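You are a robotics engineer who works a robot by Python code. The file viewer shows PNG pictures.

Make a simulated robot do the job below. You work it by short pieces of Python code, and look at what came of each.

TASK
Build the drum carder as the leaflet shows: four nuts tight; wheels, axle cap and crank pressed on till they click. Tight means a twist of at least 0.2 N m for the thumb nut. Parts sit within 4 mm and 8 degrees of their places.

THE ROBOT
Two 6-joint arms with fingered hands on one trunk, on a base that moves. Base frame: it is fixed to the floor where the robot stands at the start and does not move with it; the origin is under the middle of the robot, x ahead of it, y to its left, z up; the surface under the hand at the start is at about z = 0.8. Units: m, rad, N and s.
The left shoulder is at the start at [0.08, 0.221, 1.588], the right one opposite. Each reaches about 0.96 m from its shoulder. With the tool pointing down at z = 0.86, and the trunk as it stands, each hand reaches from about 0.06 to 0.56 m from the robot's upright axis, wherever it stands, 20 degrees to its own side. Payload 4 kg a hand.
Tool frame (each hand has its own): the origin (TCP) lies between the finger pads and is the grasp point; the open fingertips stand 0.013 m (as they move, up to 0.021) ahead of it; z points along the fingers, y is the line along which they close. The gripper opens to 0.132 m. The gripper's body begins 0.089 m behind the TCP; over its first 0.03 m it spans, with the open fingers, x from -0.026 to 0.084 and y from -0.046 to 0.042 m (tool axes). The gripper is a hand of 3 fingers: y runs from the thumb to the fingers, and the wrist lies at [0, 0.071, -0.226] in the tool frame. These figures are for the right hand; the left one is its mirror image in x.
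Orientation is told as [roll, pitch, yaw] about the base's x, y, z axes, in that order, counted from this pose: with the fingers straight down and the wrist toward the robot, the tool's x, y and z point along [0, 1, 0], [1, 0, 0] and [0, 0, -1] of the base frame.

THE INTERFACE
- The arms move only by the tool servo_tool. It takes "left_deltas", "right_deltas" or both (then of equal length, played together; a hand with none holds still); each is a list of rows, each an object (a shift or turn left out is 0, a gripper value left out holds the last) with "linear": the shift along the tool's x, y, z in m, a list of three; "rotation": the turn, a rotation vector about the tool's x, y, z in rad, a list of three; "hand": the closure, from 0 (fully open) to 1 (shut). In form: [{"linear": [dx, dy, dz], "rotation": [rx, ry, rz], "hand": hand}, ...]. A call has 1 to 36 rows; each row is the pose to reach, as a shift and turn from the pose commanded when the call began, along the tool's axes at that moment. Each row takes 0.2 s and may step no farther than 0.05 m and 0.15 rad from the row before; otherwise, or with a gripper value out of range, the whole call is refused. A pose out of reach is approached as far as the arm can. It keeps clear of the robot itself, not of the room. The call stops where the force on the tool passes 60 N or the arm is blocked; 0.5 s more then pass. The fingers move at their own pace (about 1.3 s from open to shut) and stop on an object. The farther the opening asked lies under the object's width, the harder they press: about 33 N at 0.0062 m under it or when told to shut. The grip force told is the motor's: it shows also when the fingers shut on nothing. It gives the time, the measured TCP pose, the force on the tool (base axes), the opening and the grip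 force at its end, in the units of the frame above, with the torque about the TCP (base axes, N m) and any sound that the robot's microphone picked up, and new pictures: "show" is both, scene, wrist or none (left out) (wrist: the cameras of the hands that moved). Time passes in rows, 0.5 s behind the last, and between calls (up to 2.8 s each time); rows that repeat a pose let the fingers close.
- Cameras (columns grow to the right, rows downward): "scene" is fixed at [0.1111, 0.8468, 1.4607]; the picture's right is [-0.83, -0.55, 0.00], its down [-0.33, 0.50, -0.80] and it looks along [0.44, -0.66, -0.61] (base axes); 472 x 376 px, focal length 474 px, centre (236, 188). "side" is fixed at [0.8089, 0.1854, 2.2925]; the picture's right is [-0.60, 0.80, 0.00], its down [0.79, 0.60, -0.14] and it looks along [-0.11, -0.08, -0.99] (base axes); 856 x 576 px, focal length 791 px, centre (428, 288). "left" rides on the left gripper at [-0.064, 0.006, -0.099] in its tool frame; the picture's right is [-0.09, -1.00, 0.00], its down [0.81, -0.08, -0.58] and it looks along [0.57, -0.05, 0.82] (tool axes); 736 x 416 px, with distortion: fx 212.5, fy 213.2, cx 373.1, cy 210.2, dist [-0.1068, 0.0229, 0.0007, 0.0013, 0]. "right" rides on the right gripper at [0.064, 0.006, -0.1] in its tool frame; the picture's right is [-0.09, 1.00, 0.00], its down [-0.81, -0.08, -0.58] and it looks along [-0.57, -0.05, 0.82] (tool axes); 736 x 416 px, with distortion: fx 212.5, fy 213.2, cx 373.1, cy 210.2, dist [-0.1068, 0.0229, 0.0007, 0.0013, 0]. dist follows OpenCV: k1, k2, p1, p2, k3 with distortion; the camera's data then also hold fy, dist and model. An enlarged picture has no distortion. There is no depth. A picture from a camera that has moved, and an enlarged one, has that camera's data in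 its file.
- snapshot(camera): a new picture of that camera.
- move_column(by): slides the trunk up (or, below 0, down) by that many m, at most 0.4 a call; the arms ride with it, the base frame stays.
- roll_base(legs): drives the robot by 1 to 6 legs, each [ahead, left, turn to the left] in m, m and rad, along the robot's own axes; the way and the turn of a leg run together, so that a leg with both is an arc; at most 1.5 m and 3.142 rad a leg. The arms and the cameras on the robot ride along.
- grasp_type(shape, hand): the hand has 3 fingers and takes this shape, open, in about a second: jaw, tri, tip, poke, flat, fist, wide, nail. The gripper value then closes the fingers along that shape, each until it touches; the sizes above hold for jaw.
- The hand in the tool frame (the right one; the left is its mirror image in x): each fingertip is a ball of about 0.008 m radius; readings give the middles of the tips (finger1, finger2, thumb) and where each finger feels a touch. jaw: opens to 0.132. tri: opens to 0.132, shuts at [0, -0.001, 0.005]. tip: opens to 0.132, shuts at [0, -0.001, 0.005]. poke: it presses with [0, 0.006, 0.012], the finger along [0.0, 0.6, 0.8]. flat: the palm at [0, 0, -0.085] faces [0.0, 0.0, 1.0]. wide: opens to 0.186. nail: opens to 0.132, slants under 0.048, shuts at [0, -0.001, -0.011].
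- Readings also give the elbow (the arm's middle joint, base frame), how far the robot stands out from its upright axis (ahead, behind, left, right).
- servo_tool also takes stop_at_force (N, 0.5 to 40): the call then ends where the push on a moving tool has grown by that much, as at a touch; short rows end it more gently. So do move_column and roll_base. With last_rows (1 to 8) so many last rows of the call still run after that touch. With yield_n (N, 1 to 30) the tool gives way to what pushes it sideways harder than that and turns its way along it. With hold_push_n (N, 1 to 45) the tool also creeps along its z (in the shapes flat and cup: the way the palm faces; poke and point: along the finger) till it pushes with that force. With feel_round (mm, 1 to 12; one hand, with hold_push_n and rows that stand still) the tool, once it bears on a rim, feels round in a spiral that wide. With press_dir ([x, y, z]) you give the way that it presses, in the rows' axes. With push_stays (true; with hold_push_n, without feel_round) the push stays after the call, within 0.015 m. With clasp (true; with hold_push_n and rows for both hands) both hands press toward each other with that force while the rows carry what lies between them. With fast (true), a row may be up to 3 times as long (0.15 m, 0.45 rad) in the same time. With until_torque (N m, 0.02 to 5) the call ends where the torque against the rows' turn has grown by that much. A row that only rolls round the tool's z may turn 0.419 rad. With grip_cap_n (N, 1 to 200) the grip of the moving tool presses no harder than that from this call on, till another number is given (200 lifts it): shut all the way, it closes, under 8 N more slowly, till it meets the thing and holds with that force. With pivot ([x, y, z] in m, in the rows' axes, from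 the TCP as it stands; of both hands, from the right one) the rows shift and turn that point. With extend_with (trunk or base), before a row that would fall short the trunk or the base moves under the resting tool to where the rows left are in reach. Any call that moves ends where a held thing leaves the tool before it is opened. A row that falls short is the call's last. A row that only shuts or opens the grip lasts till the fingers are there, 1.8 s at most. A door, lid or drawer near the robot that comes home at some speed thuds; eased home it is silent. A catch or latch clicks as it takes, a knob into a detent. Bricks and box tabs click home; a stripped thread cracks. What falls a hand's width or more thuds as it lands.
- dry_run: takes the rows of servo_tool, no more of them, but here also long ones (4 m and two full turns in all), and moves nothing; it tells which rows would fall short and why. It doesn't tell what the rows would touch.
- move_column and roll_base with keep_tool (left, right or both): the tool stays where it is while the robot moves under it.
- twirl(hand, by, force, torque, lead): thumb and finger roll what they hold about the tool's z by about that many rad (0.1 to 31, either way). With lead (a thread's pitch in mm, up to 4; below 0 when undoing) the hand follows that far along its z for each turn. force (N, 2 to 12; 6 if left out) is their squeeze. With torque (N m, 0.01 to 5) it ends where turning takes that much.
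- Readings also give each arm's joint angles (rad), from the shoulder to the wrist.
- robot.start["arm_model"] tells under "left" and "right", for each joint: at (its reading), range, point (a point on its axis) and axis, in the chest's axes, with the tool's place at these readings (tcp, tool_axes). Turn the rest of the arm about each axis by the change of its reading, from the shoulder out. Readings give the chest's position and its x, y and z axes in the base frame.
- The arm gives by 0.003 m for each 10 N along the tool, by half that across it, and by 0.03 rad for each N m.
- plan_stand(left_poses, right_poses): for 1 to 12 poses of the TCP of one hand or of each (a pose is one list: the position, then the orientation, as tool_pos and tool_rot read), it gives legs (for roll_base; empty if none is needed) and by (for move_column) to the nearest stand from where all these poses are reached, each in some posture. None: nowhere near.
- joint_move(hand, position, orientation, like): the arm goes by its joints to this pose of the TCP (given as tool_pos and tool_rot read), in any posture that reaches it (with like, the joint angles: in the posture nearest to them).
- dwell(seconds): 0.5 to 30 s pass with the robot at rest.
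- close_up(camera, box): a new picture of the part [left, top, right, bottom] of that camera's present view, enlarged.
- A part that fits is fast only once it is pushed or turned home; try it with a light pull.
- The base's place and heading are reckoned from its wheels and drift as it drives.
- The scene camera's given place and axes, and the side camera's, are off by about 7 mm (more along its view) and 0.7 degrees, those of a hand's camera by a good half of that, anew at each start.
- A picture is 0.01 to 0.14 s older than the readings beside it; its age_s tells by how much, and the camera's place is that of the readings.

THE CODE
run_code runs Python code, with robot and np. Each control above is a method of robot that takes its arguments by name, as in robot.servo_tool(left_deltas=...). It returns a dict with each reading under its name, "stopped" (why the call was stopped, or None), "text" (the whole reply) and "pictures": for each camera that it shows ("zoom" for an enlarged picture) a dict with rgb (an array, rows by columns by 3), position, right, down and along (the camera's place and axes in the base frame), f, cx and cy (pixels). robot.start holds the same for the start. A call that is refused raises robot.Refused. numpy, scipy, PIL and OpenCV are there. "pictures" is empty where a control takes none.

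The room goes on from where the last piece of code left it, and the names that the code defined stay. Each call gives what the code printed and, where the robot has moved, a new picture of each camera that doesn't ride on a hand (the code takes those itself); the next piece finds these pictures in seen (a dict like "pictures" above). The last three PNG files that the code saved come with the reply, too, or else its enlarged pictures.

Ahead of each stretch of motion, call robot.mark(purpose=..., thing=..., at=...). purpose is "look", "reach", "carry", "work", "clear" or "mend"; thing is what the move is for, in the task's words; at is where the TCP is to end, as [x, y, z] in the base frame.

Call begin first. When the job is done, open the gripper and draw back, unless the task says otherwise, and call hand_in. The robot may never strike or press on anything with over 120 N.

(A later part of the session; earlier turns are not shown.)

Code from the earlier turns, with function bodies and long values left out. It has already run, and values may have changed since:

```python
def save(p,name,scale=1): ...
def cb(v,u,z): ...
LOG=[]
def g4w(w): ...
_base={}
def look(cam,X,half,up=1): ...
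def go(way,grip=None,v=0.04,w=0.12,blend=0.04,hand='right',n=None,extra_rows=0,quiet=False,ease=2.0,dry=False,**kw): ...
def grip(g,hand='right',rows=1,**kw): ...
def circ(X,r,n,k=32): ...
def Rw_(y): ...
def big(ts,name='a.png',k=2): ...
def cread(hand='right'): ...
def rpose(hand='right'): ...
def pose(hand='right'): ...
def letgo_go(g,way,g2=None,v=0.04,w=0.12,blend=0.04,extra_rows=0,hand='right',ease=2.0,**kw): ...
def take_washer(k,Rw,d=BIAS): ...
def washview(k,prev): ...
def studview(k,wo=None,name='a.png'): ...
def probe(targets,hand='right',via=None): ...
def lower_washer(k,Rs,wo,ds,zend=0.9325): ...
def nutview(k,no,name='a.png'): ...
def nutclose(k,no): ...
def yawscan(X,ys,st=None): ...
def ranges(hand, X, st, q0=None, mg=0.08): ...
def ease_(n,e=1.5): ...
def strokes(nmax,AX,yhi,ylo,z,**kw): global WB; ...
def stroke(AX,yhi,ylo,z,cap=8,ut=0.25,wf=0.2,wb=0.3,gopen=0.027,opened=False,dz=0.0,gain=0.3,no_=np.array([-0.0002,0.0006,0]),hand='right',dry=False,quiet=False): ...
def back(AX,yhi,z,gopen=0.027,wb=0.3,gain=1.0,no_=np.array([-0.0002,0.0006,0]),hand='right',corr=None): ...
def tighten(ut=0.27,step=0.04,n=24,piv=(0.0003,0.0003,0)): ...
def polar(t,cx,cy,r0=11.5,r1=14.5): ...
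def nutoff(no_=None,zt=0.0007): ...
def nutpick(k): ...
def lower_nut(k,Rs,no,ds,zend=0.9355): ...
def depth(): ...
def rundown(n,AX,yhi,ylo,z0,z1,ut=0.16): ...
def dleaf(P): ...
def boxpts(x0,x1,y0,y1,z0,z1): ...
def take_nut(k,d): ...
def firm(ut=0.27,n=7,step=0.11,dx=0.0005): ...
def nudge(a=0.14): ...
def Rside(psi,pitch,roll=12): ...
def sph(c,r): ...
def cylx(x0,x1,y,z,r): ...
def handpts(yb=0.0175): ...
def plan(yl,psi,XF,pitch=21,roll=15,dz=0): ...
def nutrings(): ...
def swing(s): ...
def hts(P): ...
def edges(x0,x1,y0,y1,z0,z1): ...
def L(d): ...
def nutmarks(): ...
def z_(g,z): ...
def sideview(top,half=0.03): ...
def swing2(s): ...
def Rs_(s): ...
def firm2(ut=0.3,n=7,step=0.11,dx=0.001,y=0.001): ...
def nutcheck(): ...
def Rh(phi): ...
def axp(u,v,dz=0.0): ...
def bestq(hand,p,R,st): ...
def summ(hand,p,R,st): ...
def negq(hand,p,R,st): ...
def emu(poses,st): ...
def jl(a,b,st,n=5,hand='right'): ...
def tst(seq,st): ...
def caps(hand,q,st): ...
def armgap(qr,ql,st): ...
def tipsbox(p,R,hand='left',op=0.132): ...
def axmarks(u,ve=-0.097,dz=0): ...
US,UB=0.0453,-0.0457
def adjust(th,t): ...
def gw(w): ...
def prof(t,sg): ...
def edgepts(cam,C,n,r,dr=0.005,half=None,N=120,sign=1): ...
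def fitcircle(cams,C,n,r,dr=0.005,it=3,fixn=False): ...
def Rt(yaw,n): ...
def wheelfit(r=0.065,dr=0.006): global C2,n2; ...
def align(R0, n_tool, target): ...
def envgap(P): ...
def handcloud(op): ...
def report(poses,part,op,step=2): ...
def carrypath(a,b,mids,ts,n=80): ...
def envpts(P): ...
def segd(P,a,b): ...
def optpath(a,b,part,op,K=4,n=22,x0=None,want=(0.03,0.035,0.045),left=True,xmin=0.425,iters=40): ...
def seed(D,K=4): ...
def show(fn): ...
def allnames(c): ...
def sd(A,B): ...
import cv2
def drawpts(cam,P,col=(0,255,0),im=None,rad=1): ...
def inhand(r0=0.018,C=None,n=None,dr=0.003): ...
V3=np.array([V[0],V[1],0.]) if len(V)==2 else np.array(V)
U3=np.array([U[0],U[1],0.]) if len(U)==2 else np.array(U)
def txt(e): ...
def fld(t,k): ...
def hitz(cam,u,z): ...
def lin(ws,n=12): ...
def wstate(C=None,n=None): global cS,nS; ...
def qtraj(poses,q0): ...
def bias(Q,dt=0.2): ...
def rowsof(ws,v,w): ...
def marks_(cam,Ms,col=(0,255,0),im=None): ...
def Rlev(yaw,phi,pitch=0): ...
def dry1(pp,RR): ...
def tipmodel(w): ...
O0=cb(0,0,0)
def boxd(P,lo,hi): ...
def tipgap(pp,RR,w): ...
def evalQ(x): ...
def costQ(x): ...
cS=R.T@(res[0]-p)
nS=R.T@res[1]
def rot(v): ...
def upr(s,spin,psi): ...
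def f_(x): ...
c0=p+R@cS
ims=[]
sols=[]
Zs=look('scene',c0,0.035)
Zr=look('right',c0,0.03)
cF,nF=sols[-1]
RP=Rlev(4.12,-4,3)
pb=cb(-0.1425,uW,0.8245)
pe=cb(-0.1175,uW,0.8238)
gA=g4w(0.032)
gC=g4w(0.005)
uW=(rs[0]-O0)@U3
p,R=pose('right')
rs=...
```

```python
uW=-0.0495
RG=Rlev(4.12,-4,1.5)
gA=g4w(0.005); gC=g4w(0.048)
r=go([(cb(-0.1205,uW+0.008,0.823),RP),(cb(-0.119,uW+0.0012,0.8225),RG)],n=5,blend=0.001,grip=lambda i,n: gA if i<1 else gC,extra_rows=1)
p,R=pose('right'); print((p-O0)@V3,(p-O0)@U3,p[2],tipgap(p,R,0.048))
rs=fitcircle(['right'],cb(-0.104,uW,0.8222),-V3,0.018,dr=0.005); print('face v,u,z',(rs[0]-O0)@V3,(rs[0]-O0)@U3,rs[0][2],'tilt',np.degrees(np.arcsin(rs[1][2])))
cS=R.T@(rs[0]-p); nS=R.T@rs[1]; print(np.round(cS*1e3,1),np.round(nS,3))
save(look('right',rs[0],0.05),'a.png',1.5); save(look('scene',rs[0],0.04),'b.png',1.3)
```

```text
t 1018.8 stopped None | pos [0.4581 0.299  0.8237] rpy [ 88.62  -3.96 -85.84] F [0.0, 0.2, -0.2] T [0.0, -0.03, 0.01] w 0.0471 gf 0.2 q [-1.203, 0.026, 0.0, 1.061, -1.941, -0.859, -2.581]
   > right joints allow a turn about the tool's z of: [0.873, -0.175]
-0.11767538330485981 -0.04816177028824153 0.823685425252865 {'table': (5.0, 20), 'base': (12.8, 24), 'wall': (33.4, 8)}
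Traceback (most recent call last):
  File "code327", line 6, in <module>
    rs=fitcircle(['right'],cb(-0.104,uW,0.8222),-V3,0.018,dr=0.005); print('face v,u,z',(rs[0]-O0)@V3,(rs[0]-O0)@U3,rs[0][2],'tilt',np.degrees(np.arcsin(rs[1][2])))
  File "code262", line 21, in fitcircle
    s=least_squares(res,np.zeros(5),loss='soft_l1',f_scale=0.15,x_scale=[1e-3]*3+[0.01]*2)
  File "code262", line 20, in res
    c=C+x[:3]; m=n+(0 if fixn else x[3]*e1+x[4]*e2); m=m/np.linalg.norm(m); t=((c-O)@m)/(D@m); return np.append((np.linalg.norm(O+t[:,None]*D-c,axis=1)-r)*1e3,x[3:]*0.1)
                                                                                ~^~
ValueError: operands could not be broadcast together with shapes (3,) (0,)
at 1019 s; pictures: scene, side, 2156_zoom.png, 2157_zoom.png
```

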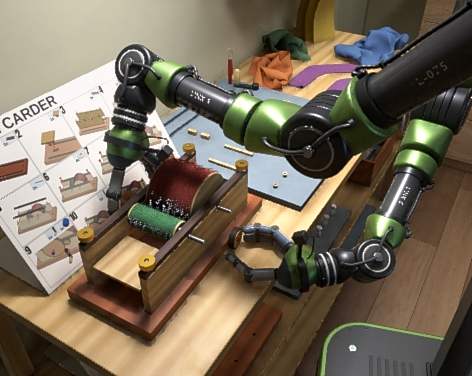

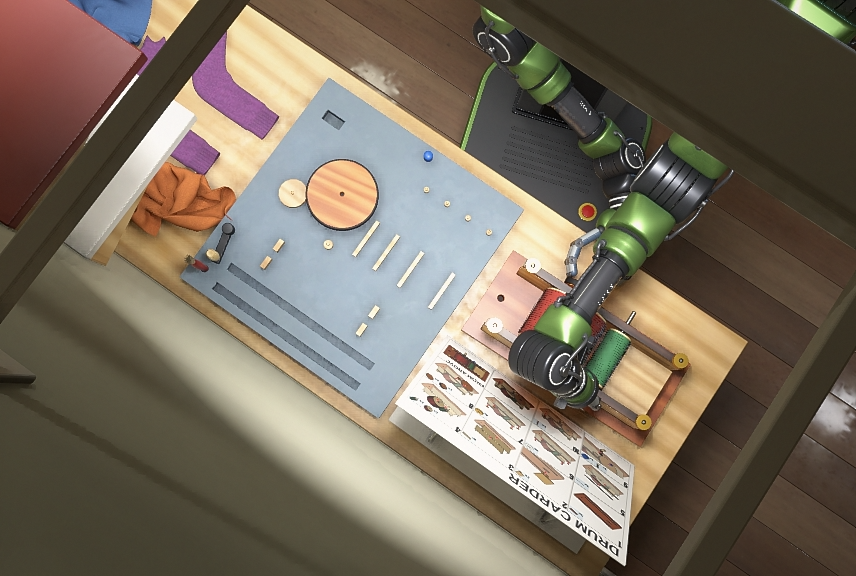

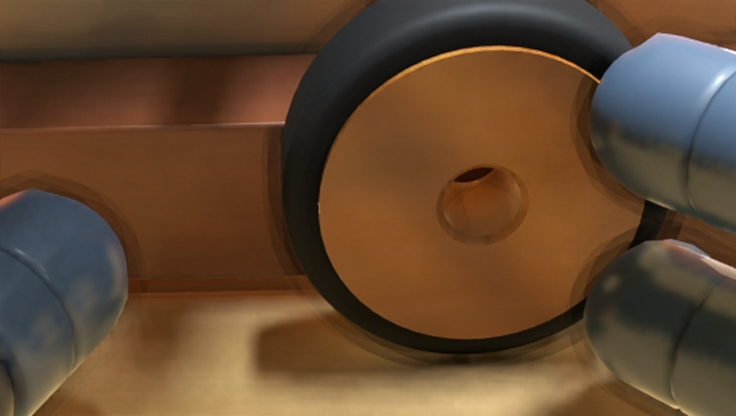

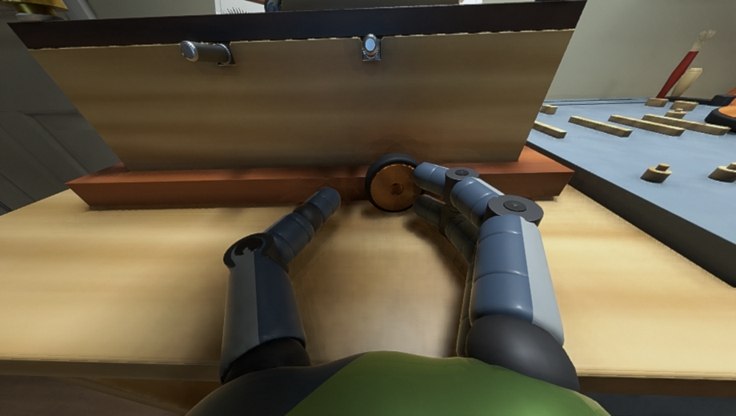

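```python
rs=fitcircle(['right'],cb(-0.104,uW-0.013,0.8222),-V3,0.018,dr=0.005); rs=fitcircle(['right'],rs[0],rs[1],0.018,dr=0.002)
print('face v,u,z',(rs[0]-O0)@V3,(rs[0]-O0)@U3,rs[0][2],'tilt',np.degrees(np.arcsin(rs[1][2])),'yaw',np.degrees(np.arctan2(-rs[1][1],-rs[1][0])))
cS=R.T@(rs[0]-p); nS=R.T@rs[1]; print(np.round(cS*1e3,1),np.round(nS,3))
Zr=look('right',rs[0],0.03)
save(marks_(Zr,[circ(rs[0],0.018,rs[1],36),circ(rs[0]-rs[1]*0.0008,0.0042,rs[1],20),circ(rs[0]-rs[1]*0.0122,0.0042,rs[1],20),np.array([cb(-0.09,u,0.8246) for u in np.linspace(-0.09,-0.02,30)]),np.array([cb(-0.09,u,0.8) for u in np.linspace(-0.09,-0.02,30)])]),'a.png',1.8); save(look('scene',rs[0],0.04),'b.png',1.3)
```

```text
['right'] C [0.4729 0.2862 0.8227] n [-0.9909 -0.1296  0.0374] pts 104 med res 0.024
['right'] C [0.4725 0.2861 0.8229] n [-0.9918 -0.1248  0.0291] pts 98 med res 0.022
face v,u,z -0.1042061686115314 -0.06206495327330283 0.8228932859497647 tilt 1.6679604791037668 yaw 7.170564929035622
[-1.4 13.8 13.5] [ 0.001  0.054 -0.999]
at 1019 s; pictures: a.png, b.png
```

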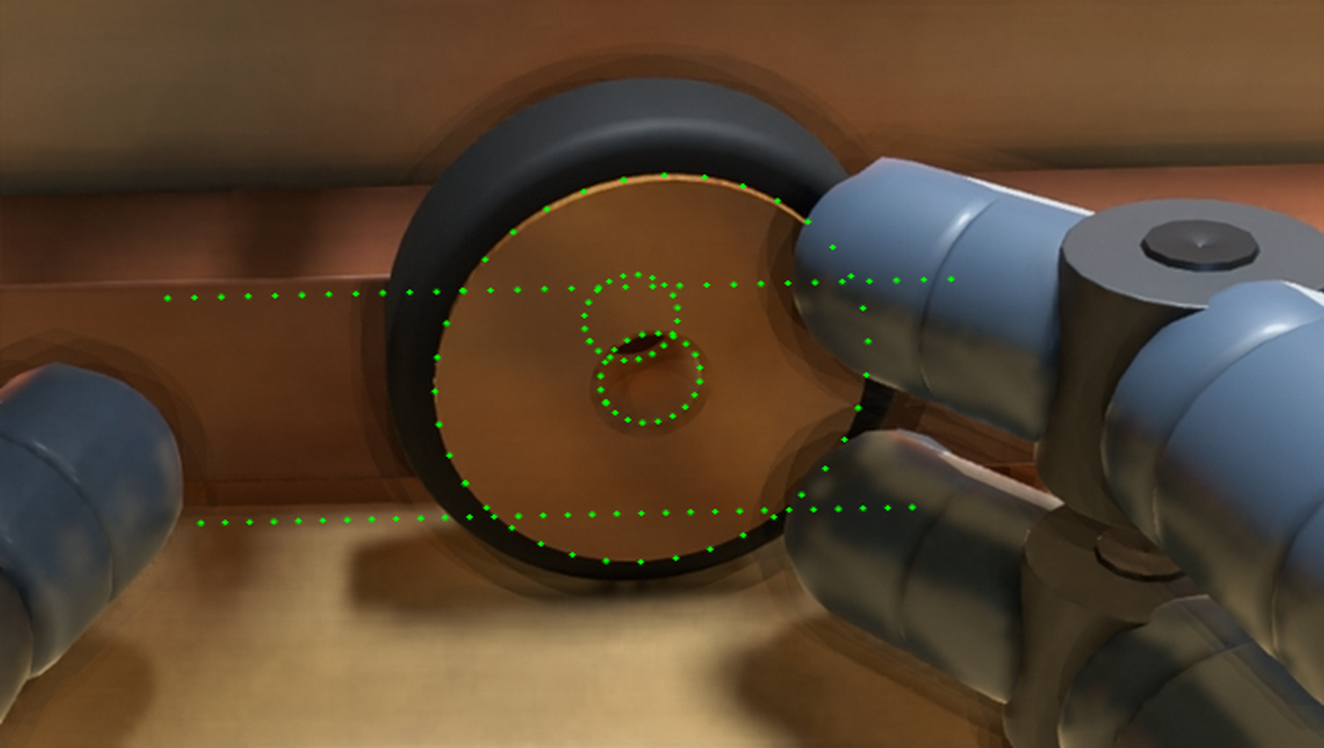

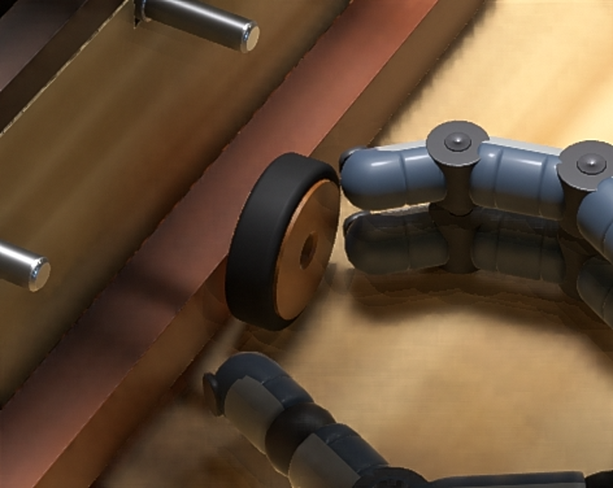

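```python
p,R=pose('right')
d=R@np.array([cS[0],cS[1]-0.0012,0])
r=go([(p-V3*0.003,R),(p+d-V3*0.003,R),(p+d+V3*0.006,R)],n=7,blend=0.002,grip=g4w(0.052))
p,R=pose('right')
rs=fitcircle(['right'],rs[0],rs[1],0.018,dr=0.004); cS=R.T@(rs[0]-p); nS=R.T@rs[1]; print(np.round(cS*1e3,1),np.round(nS,3))
d=R@np.array([cS[0],cS[1]-0.0012,0])
r=go([(p+d+V3*0.003,R),(p+d+V3*0.011,R)],n=9,ease=0.0,blend=0.0,stop_at_force=2.5)
p,R=pose('right'); print((p-O0)@V3,(p-O0)@U3,p[2])
wstate(R.T@(rs[0]-p),nS)
save(look('right',rs[0],0.05),'a.png',1.5)
```

```text
IK: lim margin 0.41, maxstep 0.01, end q [-1.17 -0.02  0.    1.11 -1.95 -0.84 -2.58] min|q6| 0.84
t 1020.7 stopped None | pos [0.4649 0.2873 0.8225] rpy [ 88.57  -3.92 -85.75] F [-0.2, -0.2, -0.2] T [0.01, -0.04, 0.01] w 0.0507 gf 0.2 q [-1.182, -0.007, 0.0, 1.098, -1.953, -0.84, -2.578]
   > right joints allow a turn about the tool's z of: [1.047, -0.175]
['right'] C [0.4729 0.2867 0.8224] n [-0.9919 -0.1253  0.0232] pts 120 med res 0.026
[-0.   1.2  8. ] [-0.005  0.053 -0.999]
  IK: lim margin 0.43, maxstep 0.00, end q [-1.14 -0.01  0.    1.1  -1.98 -0.81 -2.56] min|q6| 0.81
t 1023.2 stopped stopped in row 9 (right hand): the force on the tool changed by as much as was asked; the commanded pose now lies on the row's line, as far along as the tool got | pos [0.4744 0.2862 0.8229] rpy [ 88.51  -3.94 -85.8 ] F [0.1, 0.1, 0.5] T [-0.03, 0.02, -0.05] w 0.0516 gf 0.1 q [-1.152, -0.007, 0.0, 1.098, -1.976, -0.815, -2.566]
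   > right joints allow a turn about the tool's z of: [0.873, -0.175]
   > stopped in row 9 (right hand): the force on the tool changed by as much as was asked; the commanded pose now lies on the row's line, as far along as the tool got
-0.1023035526424049 -0.06211310563838363 0.8229017667193776
['right'] C [0.4728 0.2853 0.8224] n [-0.9918 -0.1251  0.0247] pts 120 med res 0.028
  wheel in tool mm [-0.59  0.7  -1.68] n [-0.005  0.054 -0.999] gf 0.1 tips [[11.3, 33.4, 4.8], [-13.1, 34.5, 5.0], [0.1, -35.2, 2.9]]
at 1023 s; pictures: scene, side, a.png
```

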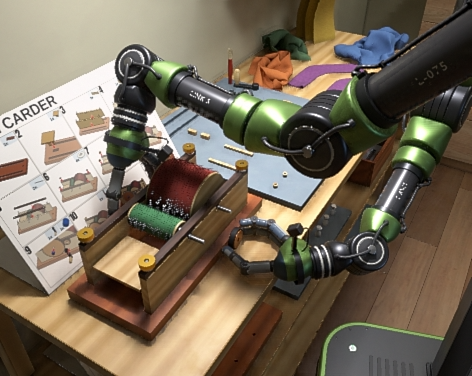

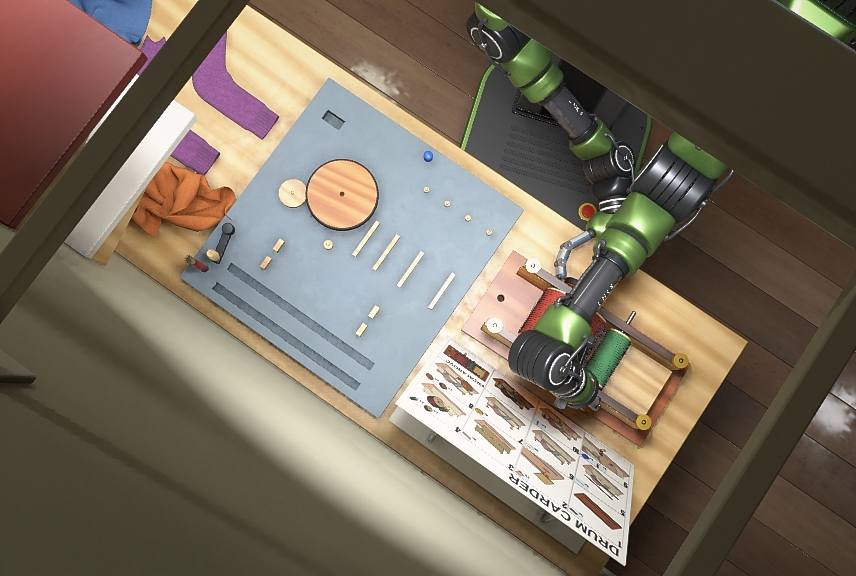

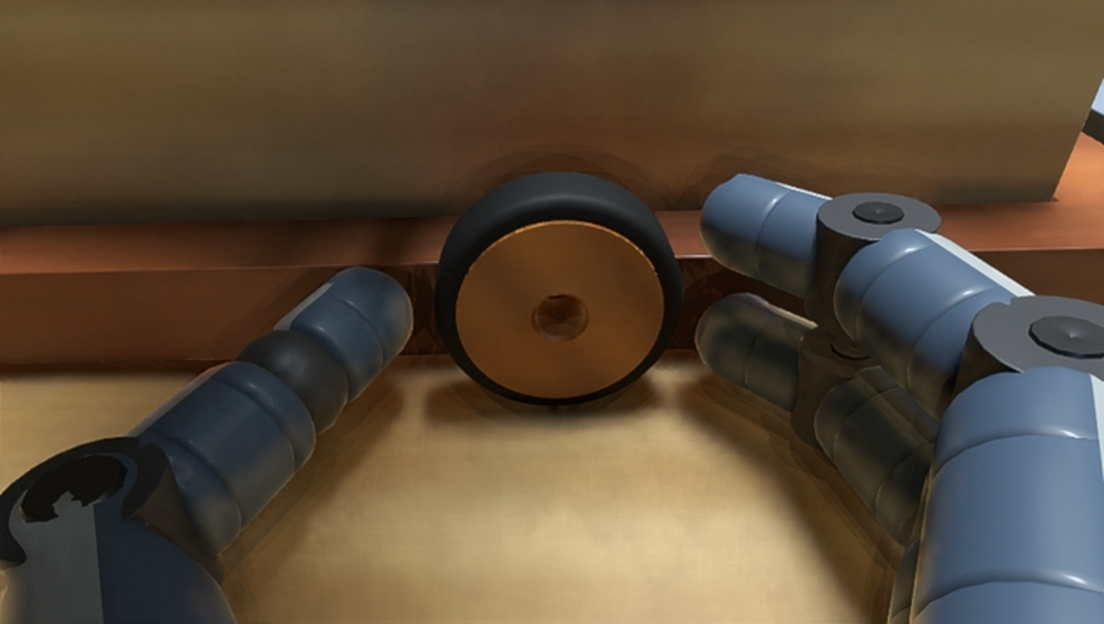

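```python
gS=g4w(0.020)
r=grip(gS,grip_cap_n=4); wstate()
p,R=pose('right')
r=go([(p-V3*0.003+np.array([0,0,0.0025]),R),(p-V3*0.016+np.array([0,0,0.003])+U3*0.008,R)],n=5,blend=0.002)
wstate()
p,R=pose('right'); print((p-O0)@V3,(p-O0)@U3,p[2])
save(look('right',p,0.05),'a.png',1.5)
```

```text
t 1024.3 stopped None | pos [0.4741 0.2869 0.8217] rpy [ 88.65  -3.89 -85.81] F [-3.2, -0.1, 1.3] T [-0.01, 0.01, -0.04] w 0.0355 gf 3.8 q [-1.154, -0.005, 0.0, 1.096, -1.977, -0.817, -2.564]
   > right_touch: [-, [-0.0065, 0.0273, 0.0147], [0.0045, -0.032, 0.0147]]
   > right joints allow a turn about the tool's z of: [0.873, -0.175]
   tips [[0.012, 0.0268, 0.0057], [-0.0117, 0.0276, 0.006], [0.0002, -0.0289, 0.0048]]
['right'] C [0.4735 0.286  0.8209] n [-0.9937 -0.1092  0.0244] pts 120 med res 0.025
  wheel in tool mm [-0.9   0.73 -0.58] n [-0.002  0.038 -0.999] gf 3.8 tips [[12.0, 26.8, 5.7], [-11.7, 27.6, 6.0], [0.2, -28.9, 4.8]]
t 1026.0 stopped stopped in row 5 (right hand): the held thing left the tool; the commanded pose is now the measured one | pos [0.457  0.2948 0.8249] rpy [ 88.54  -3.88 -85.87] F [-0.4, 0.0, -0.5] T [-0.03, -0.01, 0.0] w 0.0242 gf 3.5 q [-1.203, 0.007, 0.0, 1.091, -1.932, -0.855, -2.595]
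   > right joints allow a turn about the tool's z of: [0.873, -0.175]
   > stopped in row 5 (right hand): the held thing left the tool; the commanded pose is now the measured one
Traceback (most recent call last):
  File "code298", line 5, in wstate
    cS,nS=inhand(0.018,cS if C is None else C,nS if n is None else n,dr=0.004)
          ~~~~~~^^^^^^^^^^^^^^^^^^^^^^^^^^^^^^^^^^^^^^^^^^^^^^^^^^^^^^^^^^^^^^
  File "code284", line 7, in inhand
    res=fitcircle(['right'],p+R@C,R@n,r0,dr=dr)
  File "code262", line 21, in fitcircle
    s=least_squares(res,np.zeros(5),loss='soft_l1',f_scale=0.15,x_scale=[1e-3]*3+[0.01]*2)
  File "code262", line 20, in res
    c=C+x[:3]; m=n+(0 if fixn else x[3]*e1+x[4]*e2); m=m/np.linalg.norm(m); t=((c-O)@m)/(D@m); return np.append((np.linalg.norm(O+t[:,None]*D-c,axis=1)-r)*1e3,x[3:]*0.1)
                                                                                ~^~
ValueError: operands could not be broadcast together with shapes (3,) (0,)
at 1027 s; pictures: scene, side, 2185_zoom.png, 2188_zoom.png, 2189_zoom.png
```

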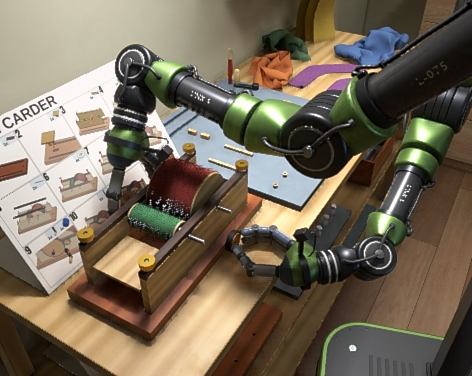

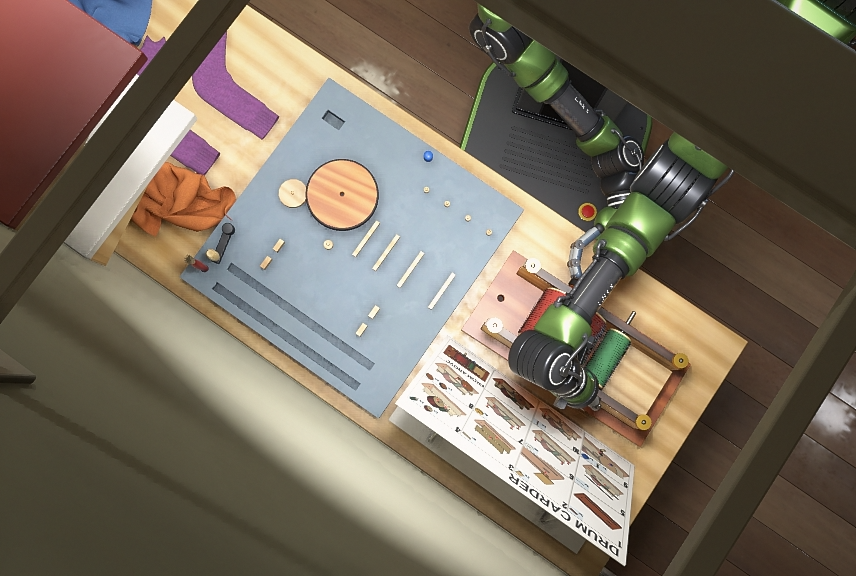

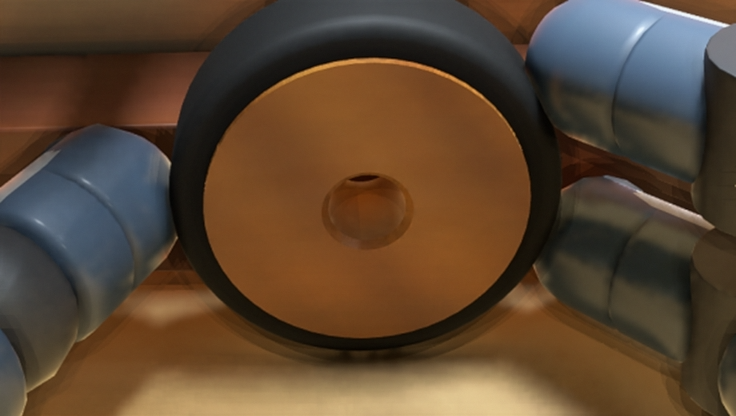

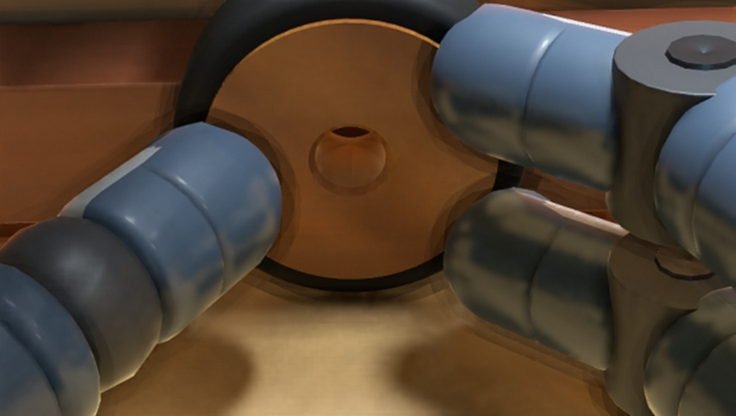

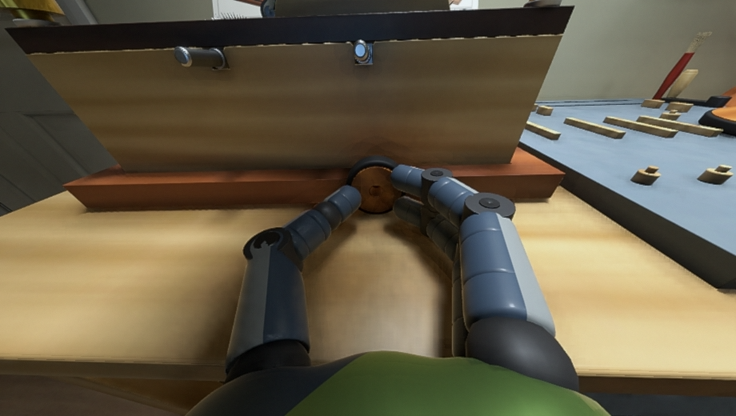

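```python
_base.clear(); p,R=pose('right')
rs=fitcircle(['right'],cb(-0.106,-0.056,0.8222),-V3,0.018,dr=0.005); rs=fitcircle(['right'],rs[0],rs[1],0.018,dr=0.002)
print('face v,u,z',(rs[0]-O0)@V3,(rs[0]-O0)@U3,rs[0][2],'tilt',np.degrees(np.arcsin(rs[1][2])),'yaw',np.degrees(np.arctan2(-rs[1][1],-rs[1][0])))
cS=R.T@(rs[0]-p); nS=R.T@rs[1]; print(np.round(cS*1e3,1),np.round(nS,3))
Zr=look('right',rs[0],0.03)
save(marks_(Zr,[circ(rs[0],0.018,rs[1],36),circ(rs[0]-rs[1]*0.0008,0.0042,rs[1],20),circ(rs[0]-rs[1]*0.0122,0.0042,rs[1],20)]),'a.png',1.5); save(look('scene',rs[0],0.04),'b.png',1.3)
print(LOG[-1][LOG[-1].find('right_tool_pos'):])
```

```text
['right'] C [0.4719 0.2961 0.8219] n [-0.9961 -0.0663  0.0575] pts 82 med res 0.029
['right'] C [0.4716 0.2961 0.8221] n [-0.9966 -0.0632  0.0524] pts 76 med res 0.02
face v,u,z -0.104458387669974 -0.05206237530303743 0.8220584635788643 tilt 3.0056533790211377 yaw 3.6278278404183526
[-2.4 -0.5 14.7] [ 0.028 -0.005 -1.   ]
right_tool_pos: [0.4595, 0.2885, 0.8241]
right_tool_rot: [1.545, -0.069, -1.51]
right_force: [-0.4, 0.0, -0.5]
right_torque: [-0.03, -0.01, 0.0]
right_grip_width: 0.0242
right_gripper_force: 3.5
right_shape: tip
right_fingertips: [[0.0119, 0.0182, 0.0045], [-0.0118, 0.0193, 0.0053], [-0.0001, -0.0185, 0.003]]
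right_joint angles: [-1.203, 0.007, 0.0, 1.091, -1.932, -0.855, -2.595]
right_elbow: [0.2279, -0.0803, 1.0244]
right joints allow a turn about the tool's z of: [0.873, -0.175]
trunk travel left (down, up): [-0.653, 0.187]
robot x, y, heading: [0.0805, 0.0593, 0.344]
stands out: [0.689, 0.29, 0.313, 0.313]
chest position: [0.0815, 0.0598, 1.3991]
chest axes: [[0.9428, 0.3334, -0.0022], [-0.3334, 0.9428, -0.0001], [0.002, 0.0008, 1.0]]
stopped in row 5 (right hand): the held thing left the tool; the commanded pose is now the measured one
at 1027 s; pictures: a.png, b.png
```

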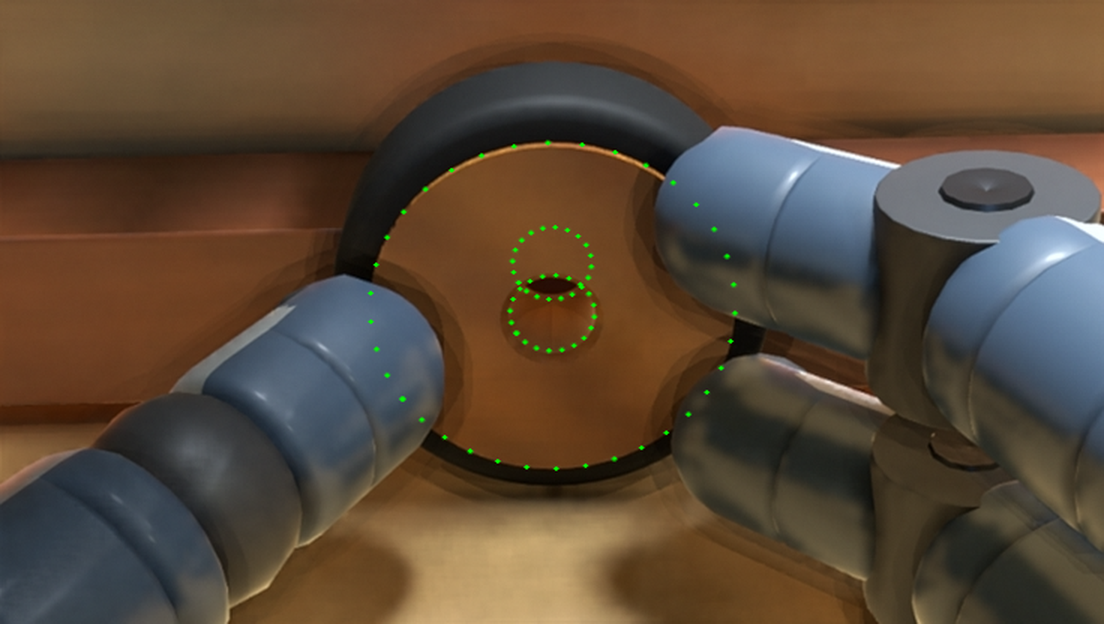

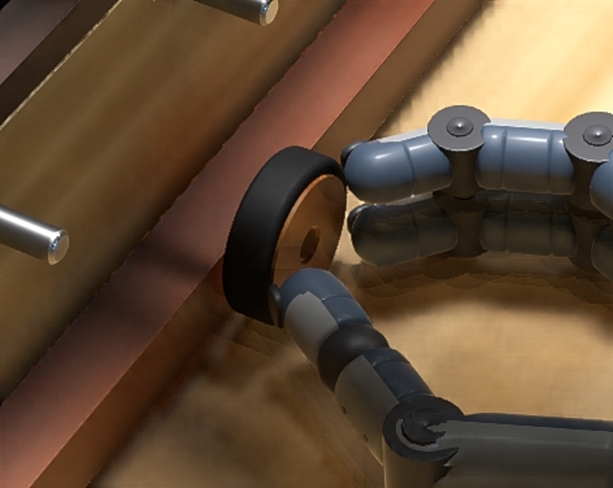

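```python
robot.mark(purpose='mend',thing='small wheel',at=[float(x) for x in rs[0]])
RG=Rlev(4.12,-4,0.5)
tg=rs[0]-RG@np.array([0,0.0010,-0.0006])
gA=g4w(0.020); gC=g4w(0.047)
r=go([(p-V3*0.003,R),(tg-V3*0.0175,RG),(tg-V3*0.005,RG)],n=8,blend=0.001,ease=0.0,grip=lambda i,n: gA if i<1 else gC)
p,R=pose('right')
rs=fitcircle(['right'],rs[0],rs[1],0.018,dr=0.004); cS=R.T@(rs[0]-p); nS=R.T@rs[1]; print(np.round(cS*1e3,1),np.round(nS,3),'v',(rs[0]-O0)@V3)
d=R@(cS-np.array([0,0.0010,-0.0006]))
r=go([(p+d,R)],n=3,extra_rows=1)
p,R=pose('right'); print((p-O0)@V3,(p-O0)@U3,p[2])
wstate(R.T@(rs[0]-p),nS)
save(look('right',rs[0],0.05),'a.png',1.5)
```

```text
IK: lim margin 0.40, maxstep 0.02, end q [-1.17  0.02  0.    1.05 -1.98 -0.85 -2.56] min|q6| 0.85
t 1028.7 stopped None | pos [0.4676 0.2959 0.8205] rpy [ 89.57  -4.15 -85.85] F [0.0, 0.7, 0.0] T [0.03, -0.02, -0.01] w 0.0463 gf 0.0 q [-1.173, 0.024, 0.0, 1.045, -1.988, -0.846, -2.557]
   > right joints allow a turn about the tool's z of: [0.873, -0.175]
['right'] C [0.4712 0.2957 0.8208] n [-0.9974 -0.0676  0.0231] pts 120 med res 0.026
[0.3 0.5 3.6] [ 0.016 -0.003 -1.   ] v -0.1048127218109981
t 1029.6 stopped None | pos [0.4718 0.296  0.8219] rpy [ 89.59  -4.07 -85.89] F [-0.5, 0.5, 0.2] T [-0.02, -0.01, -0.05] w 0.0463 gf 0.1 q [-1.161, 0.03, 0.0, 1.042, -1.997, -0.838, -2.55]
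   > right joints allow a turn about the tool's z of: [0.873, -0.175]
-0.10417914007656483 -0.05220220471957456 0.8219464322659957
['right'] C [0.4714 0.2944 0.8221] n [-0.9975 -0.0673  0.0224] pts 120 med res 0.026
  wheel in tool mm [ 0.02  1.5  -0.54] n [ 0.016 -0.003 -1.   ] gf 0.1 tips [[12.5, 30.8, 6.3], [-11.5, 32.5, 4.7], [0.3, -32.9, 4.0]]
at 1030 s; pictures: scene, side, a.png
```

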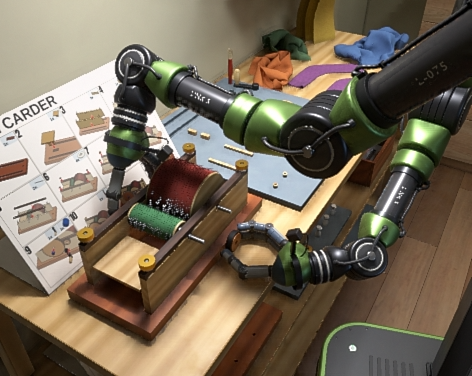

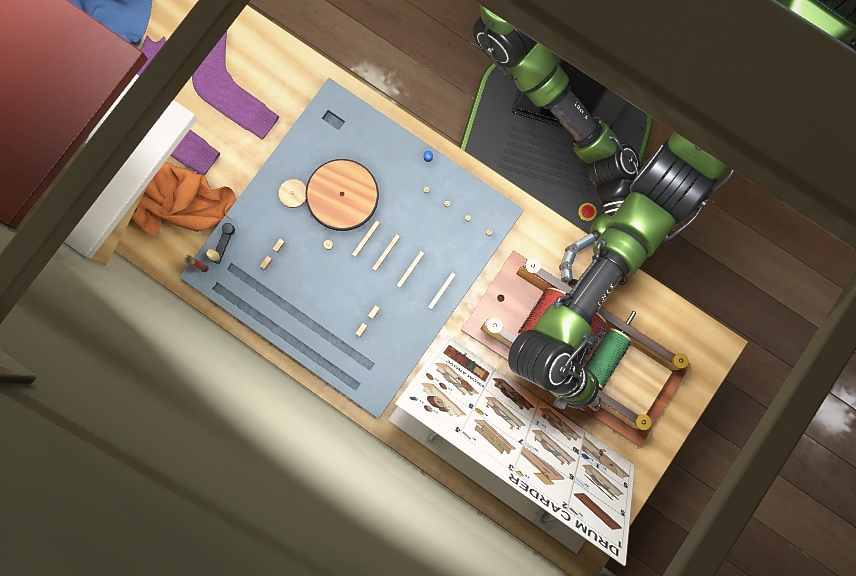

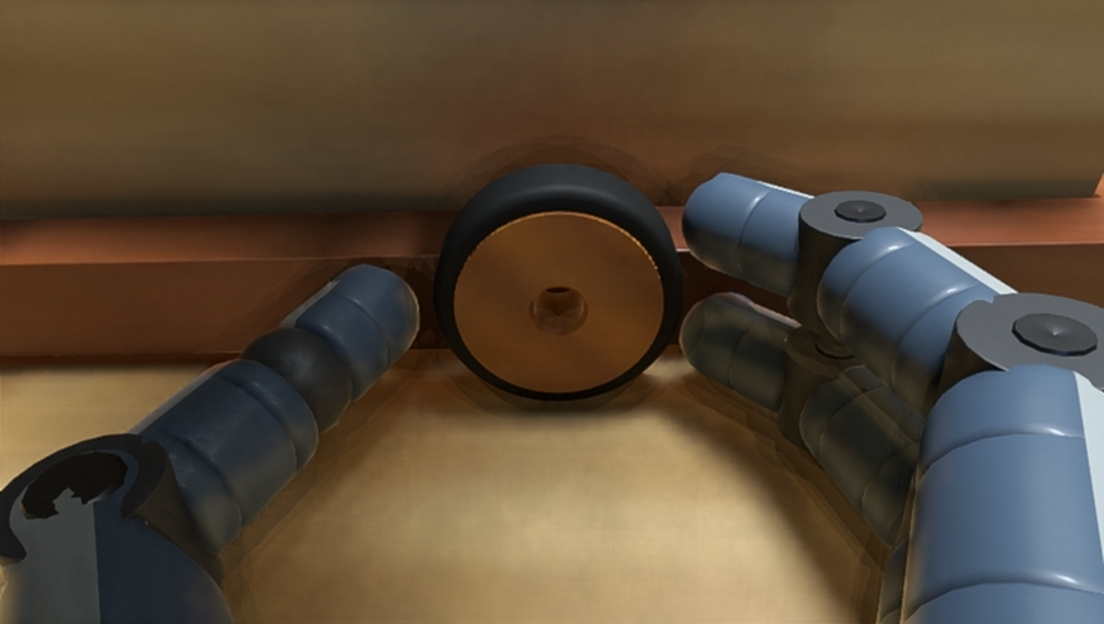

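```python
gS=g4w(0.026)
r=grip(gS,grip_cap_n=4); wstate()
p,R=pose('right')
save(look('right',p,0.035),'a.png',1.5)
```

```text
t 1030.4 stopped None | pos [0.4719 0.296  0.8221] rpy [ 89.6   -4.07 -85.88] F [0.8, -0.5, -0.4] T [0.02, 0.01, 0.01] w 0.0387 gf 3.9 q [-1.161, 0.03, 0.0, 1.042, -1.997, -0.838, -2.55]
   > right_touch: [[0.0086, 0.0214, 0.0051], [-0.0089, 0.0218, 0.0056], [0.0001, -0.0214, 0.0042]]
   > right joints allow a turn about the tool's z of: [0.873, -0.175]
   tips [[0.012, 0.0269, 0.0058], [-0.0119, 0.0266, 0.0043], [0.0001, -0.0277, 0.0044]]
['right'] C [0.471  0.2951 0.822 ] n [-0.9974 -0.0712  0.0058] pts 120 med res 0.027
  wheel in tool mm [-0.18  0.79 -0.97] n [-0.001 -0.    -1.   ] gf 3.9 tips [[12.0, 26.9, 5.8], [-11.9, 26.6, 4.3], [0.1, -27.7, 4.4]]
at 1030 s; pictures: scene, side, a.png
```

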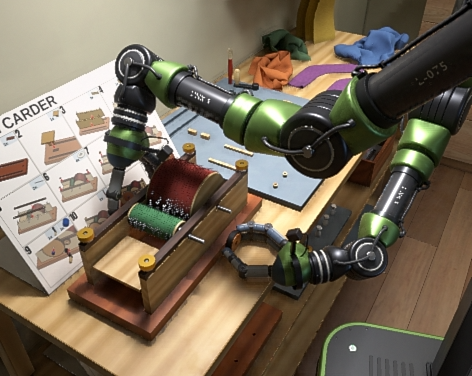

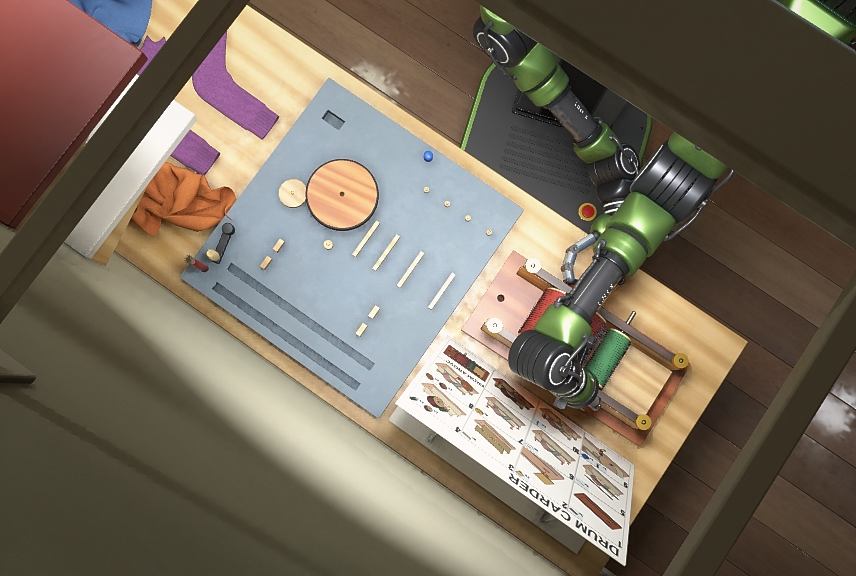

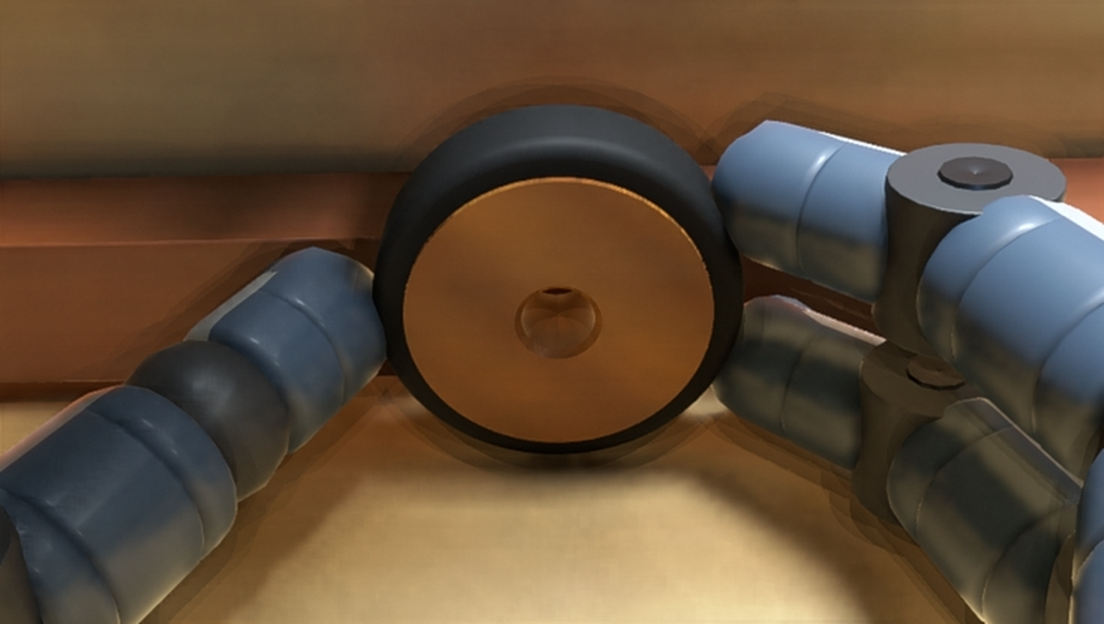

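```python
p,R=pose('right')
robot.mark(purpose='carry',thing='small wheel',at=[float(x) for x in axp(UB,-0.116)])
r=go([(p-V3*0.001+np.array([0,0,0.005]),R),(p-V3*0.014+np.array([0,0,0.008])+U3*0.003,R)],n=5,blend=0.002)
wstate()
p,R=pose('right'); print((p-O0)@V3,(p-O0)@U3,p[2])
save(look('right',p,0.035),'a.png',1.5)
```

```text
t 1032.0 stopped None | pos [0.4595 0.2984 0.8296] rpy [ 89.62  -4.14 -85.78] F [-0.5, 0.6, -0.7] T [0.01, 0.03, -0.02] w 0.0352 gf 3.9 q [-1.203, 0.017, 0.0, 1.084, -1.939, -0.86, -2.606]
   > right_touch: [[0.01, 0.0208, 0.0049], [-0.0102, 0.0211, 0.0052], [-0.0003, -0.0219, 0.0028]]
   > right joints allow a turn about the tool's z of: [0.873, -0.175]
['right'] C [0.4593 0.2971 0.8293] n [-0.9876 -0.1093  0.1126] pts 120 med res 0.027
  wheel in tool mm [-0.39  1.25 -0.28] n [ 0.103  0.044 -0.994] gf 3.9 tips [[11.8, 24.7, 4.1], [-12.1, 23.4, 5.3], [-0.7, -24.5, 3.0]]
-0.11627736783963194 -0.048851732021355815 0.8295986270195399
at 1032 s; pictures: scene, side, a.png
```

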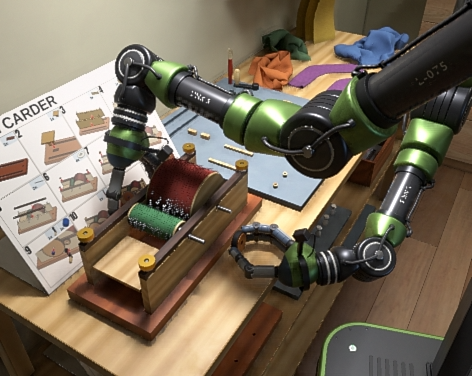

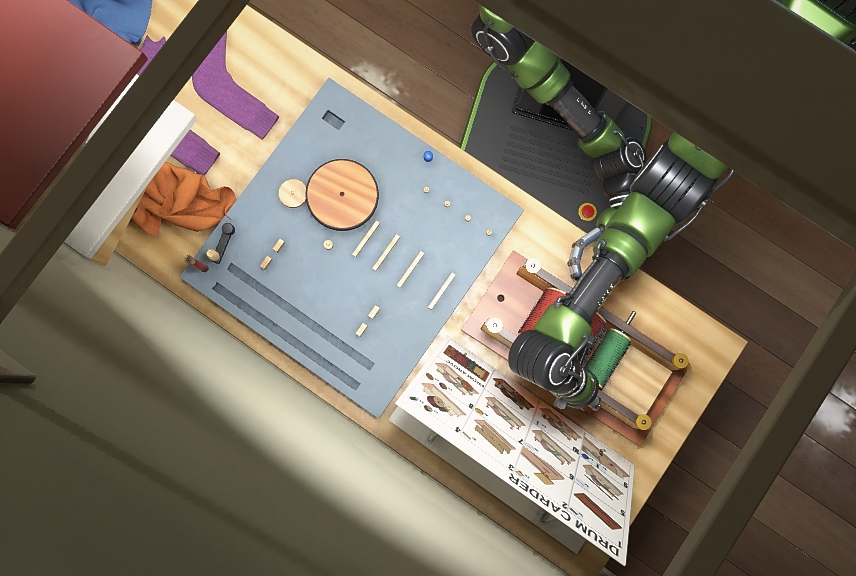

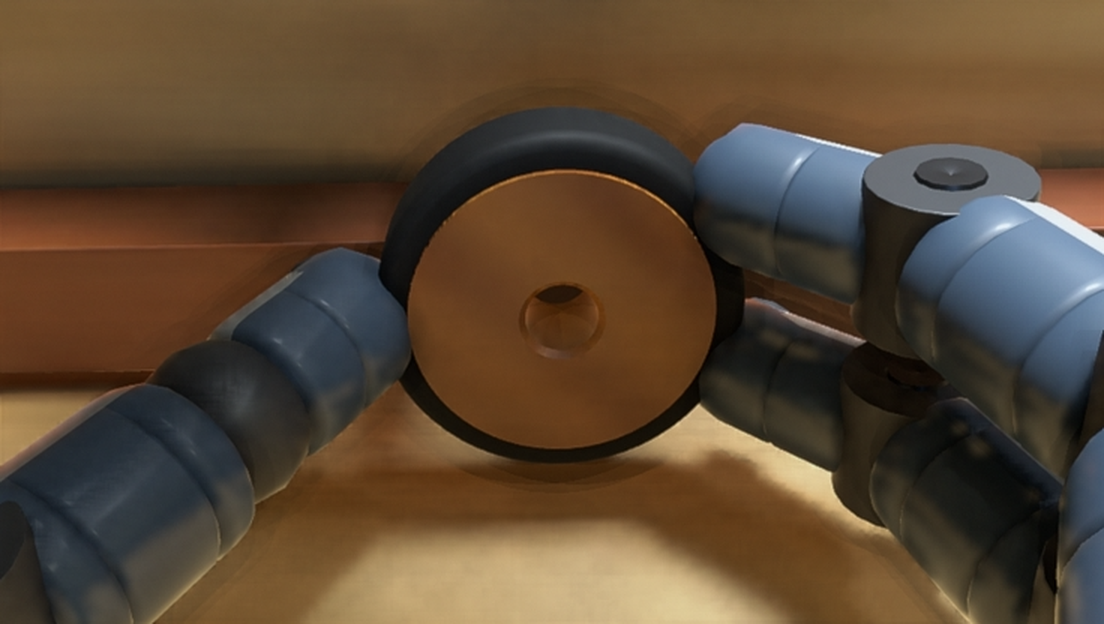

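```python
p,R=pose('right')
robot.mark(purpose='mend',thing='small wheel',at=[float(x) for x in p+np.array([0,0,-0.0075])])
gC=g4w(0.048)
r=go([(p+np.array([0,0,-0.0075])-V3*0.001,R)],n=3,ease=0.0,extra_rows=2,grip=lambda i,n: gS if i<3 else gC)
p,R=pose('right')
rs=fitcircle(['right'],cb(-0.116,-0.05,0.8222),-V3,0.018,dr=0.005); rs=fitcircle(['right'],rs[0],rs[1],0.018,dr=0.002)
print('face v,u,z',(rs[0]-O0)@V3,(rs[0]-O0)@U3,rs[0][2],'tilt',np.degrees(np.arcsin(rs[1][2])),'yaw',np.degrees(np.arctan2(-rs[1][1],-rs[1][0])))
cS=R.T@(rs[0]-p); nS=R.T@rs[1]; print(np.round(cS*1e3,1),np.round(nS,3))
save(look('right',p,0.04),'a.png',1.5)
```

```text
t 1033.9 stopped None | pos [0.4569 0.2978 0.8222] rpy [ 89.62  -4.13 -85.88] F [0.6, -0.4, 0.1] T [0.02, 0.0, 0.01] w 0.0478 gf 0.0 q [-1.206, 0.03, 0.0, 1.044, -1.96, -0.873, -2.574]
   > right joints allow a turn about the tool's z of: [0.873, -0.175]
['right'] C [0.4581 0.2952 0.8213] n [-0.997  -0.0746  0.0189] pts 120 med res 0.03
['right'] C [0.4582 0.2953 0.8213] n [-0.997  -0.0748  0.0214] pts 120 med res 0.023
face v,u,z -0.11786239030718429 -0.051912013142261355 0.8212530876600845 tilt 1.223457198692651 yaw 4.293088668420855
[-1.1  2.6  1.1] [ 0.015  0.004 -1.   ]
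at 1034 s; pictures: scene, side, a.png
```

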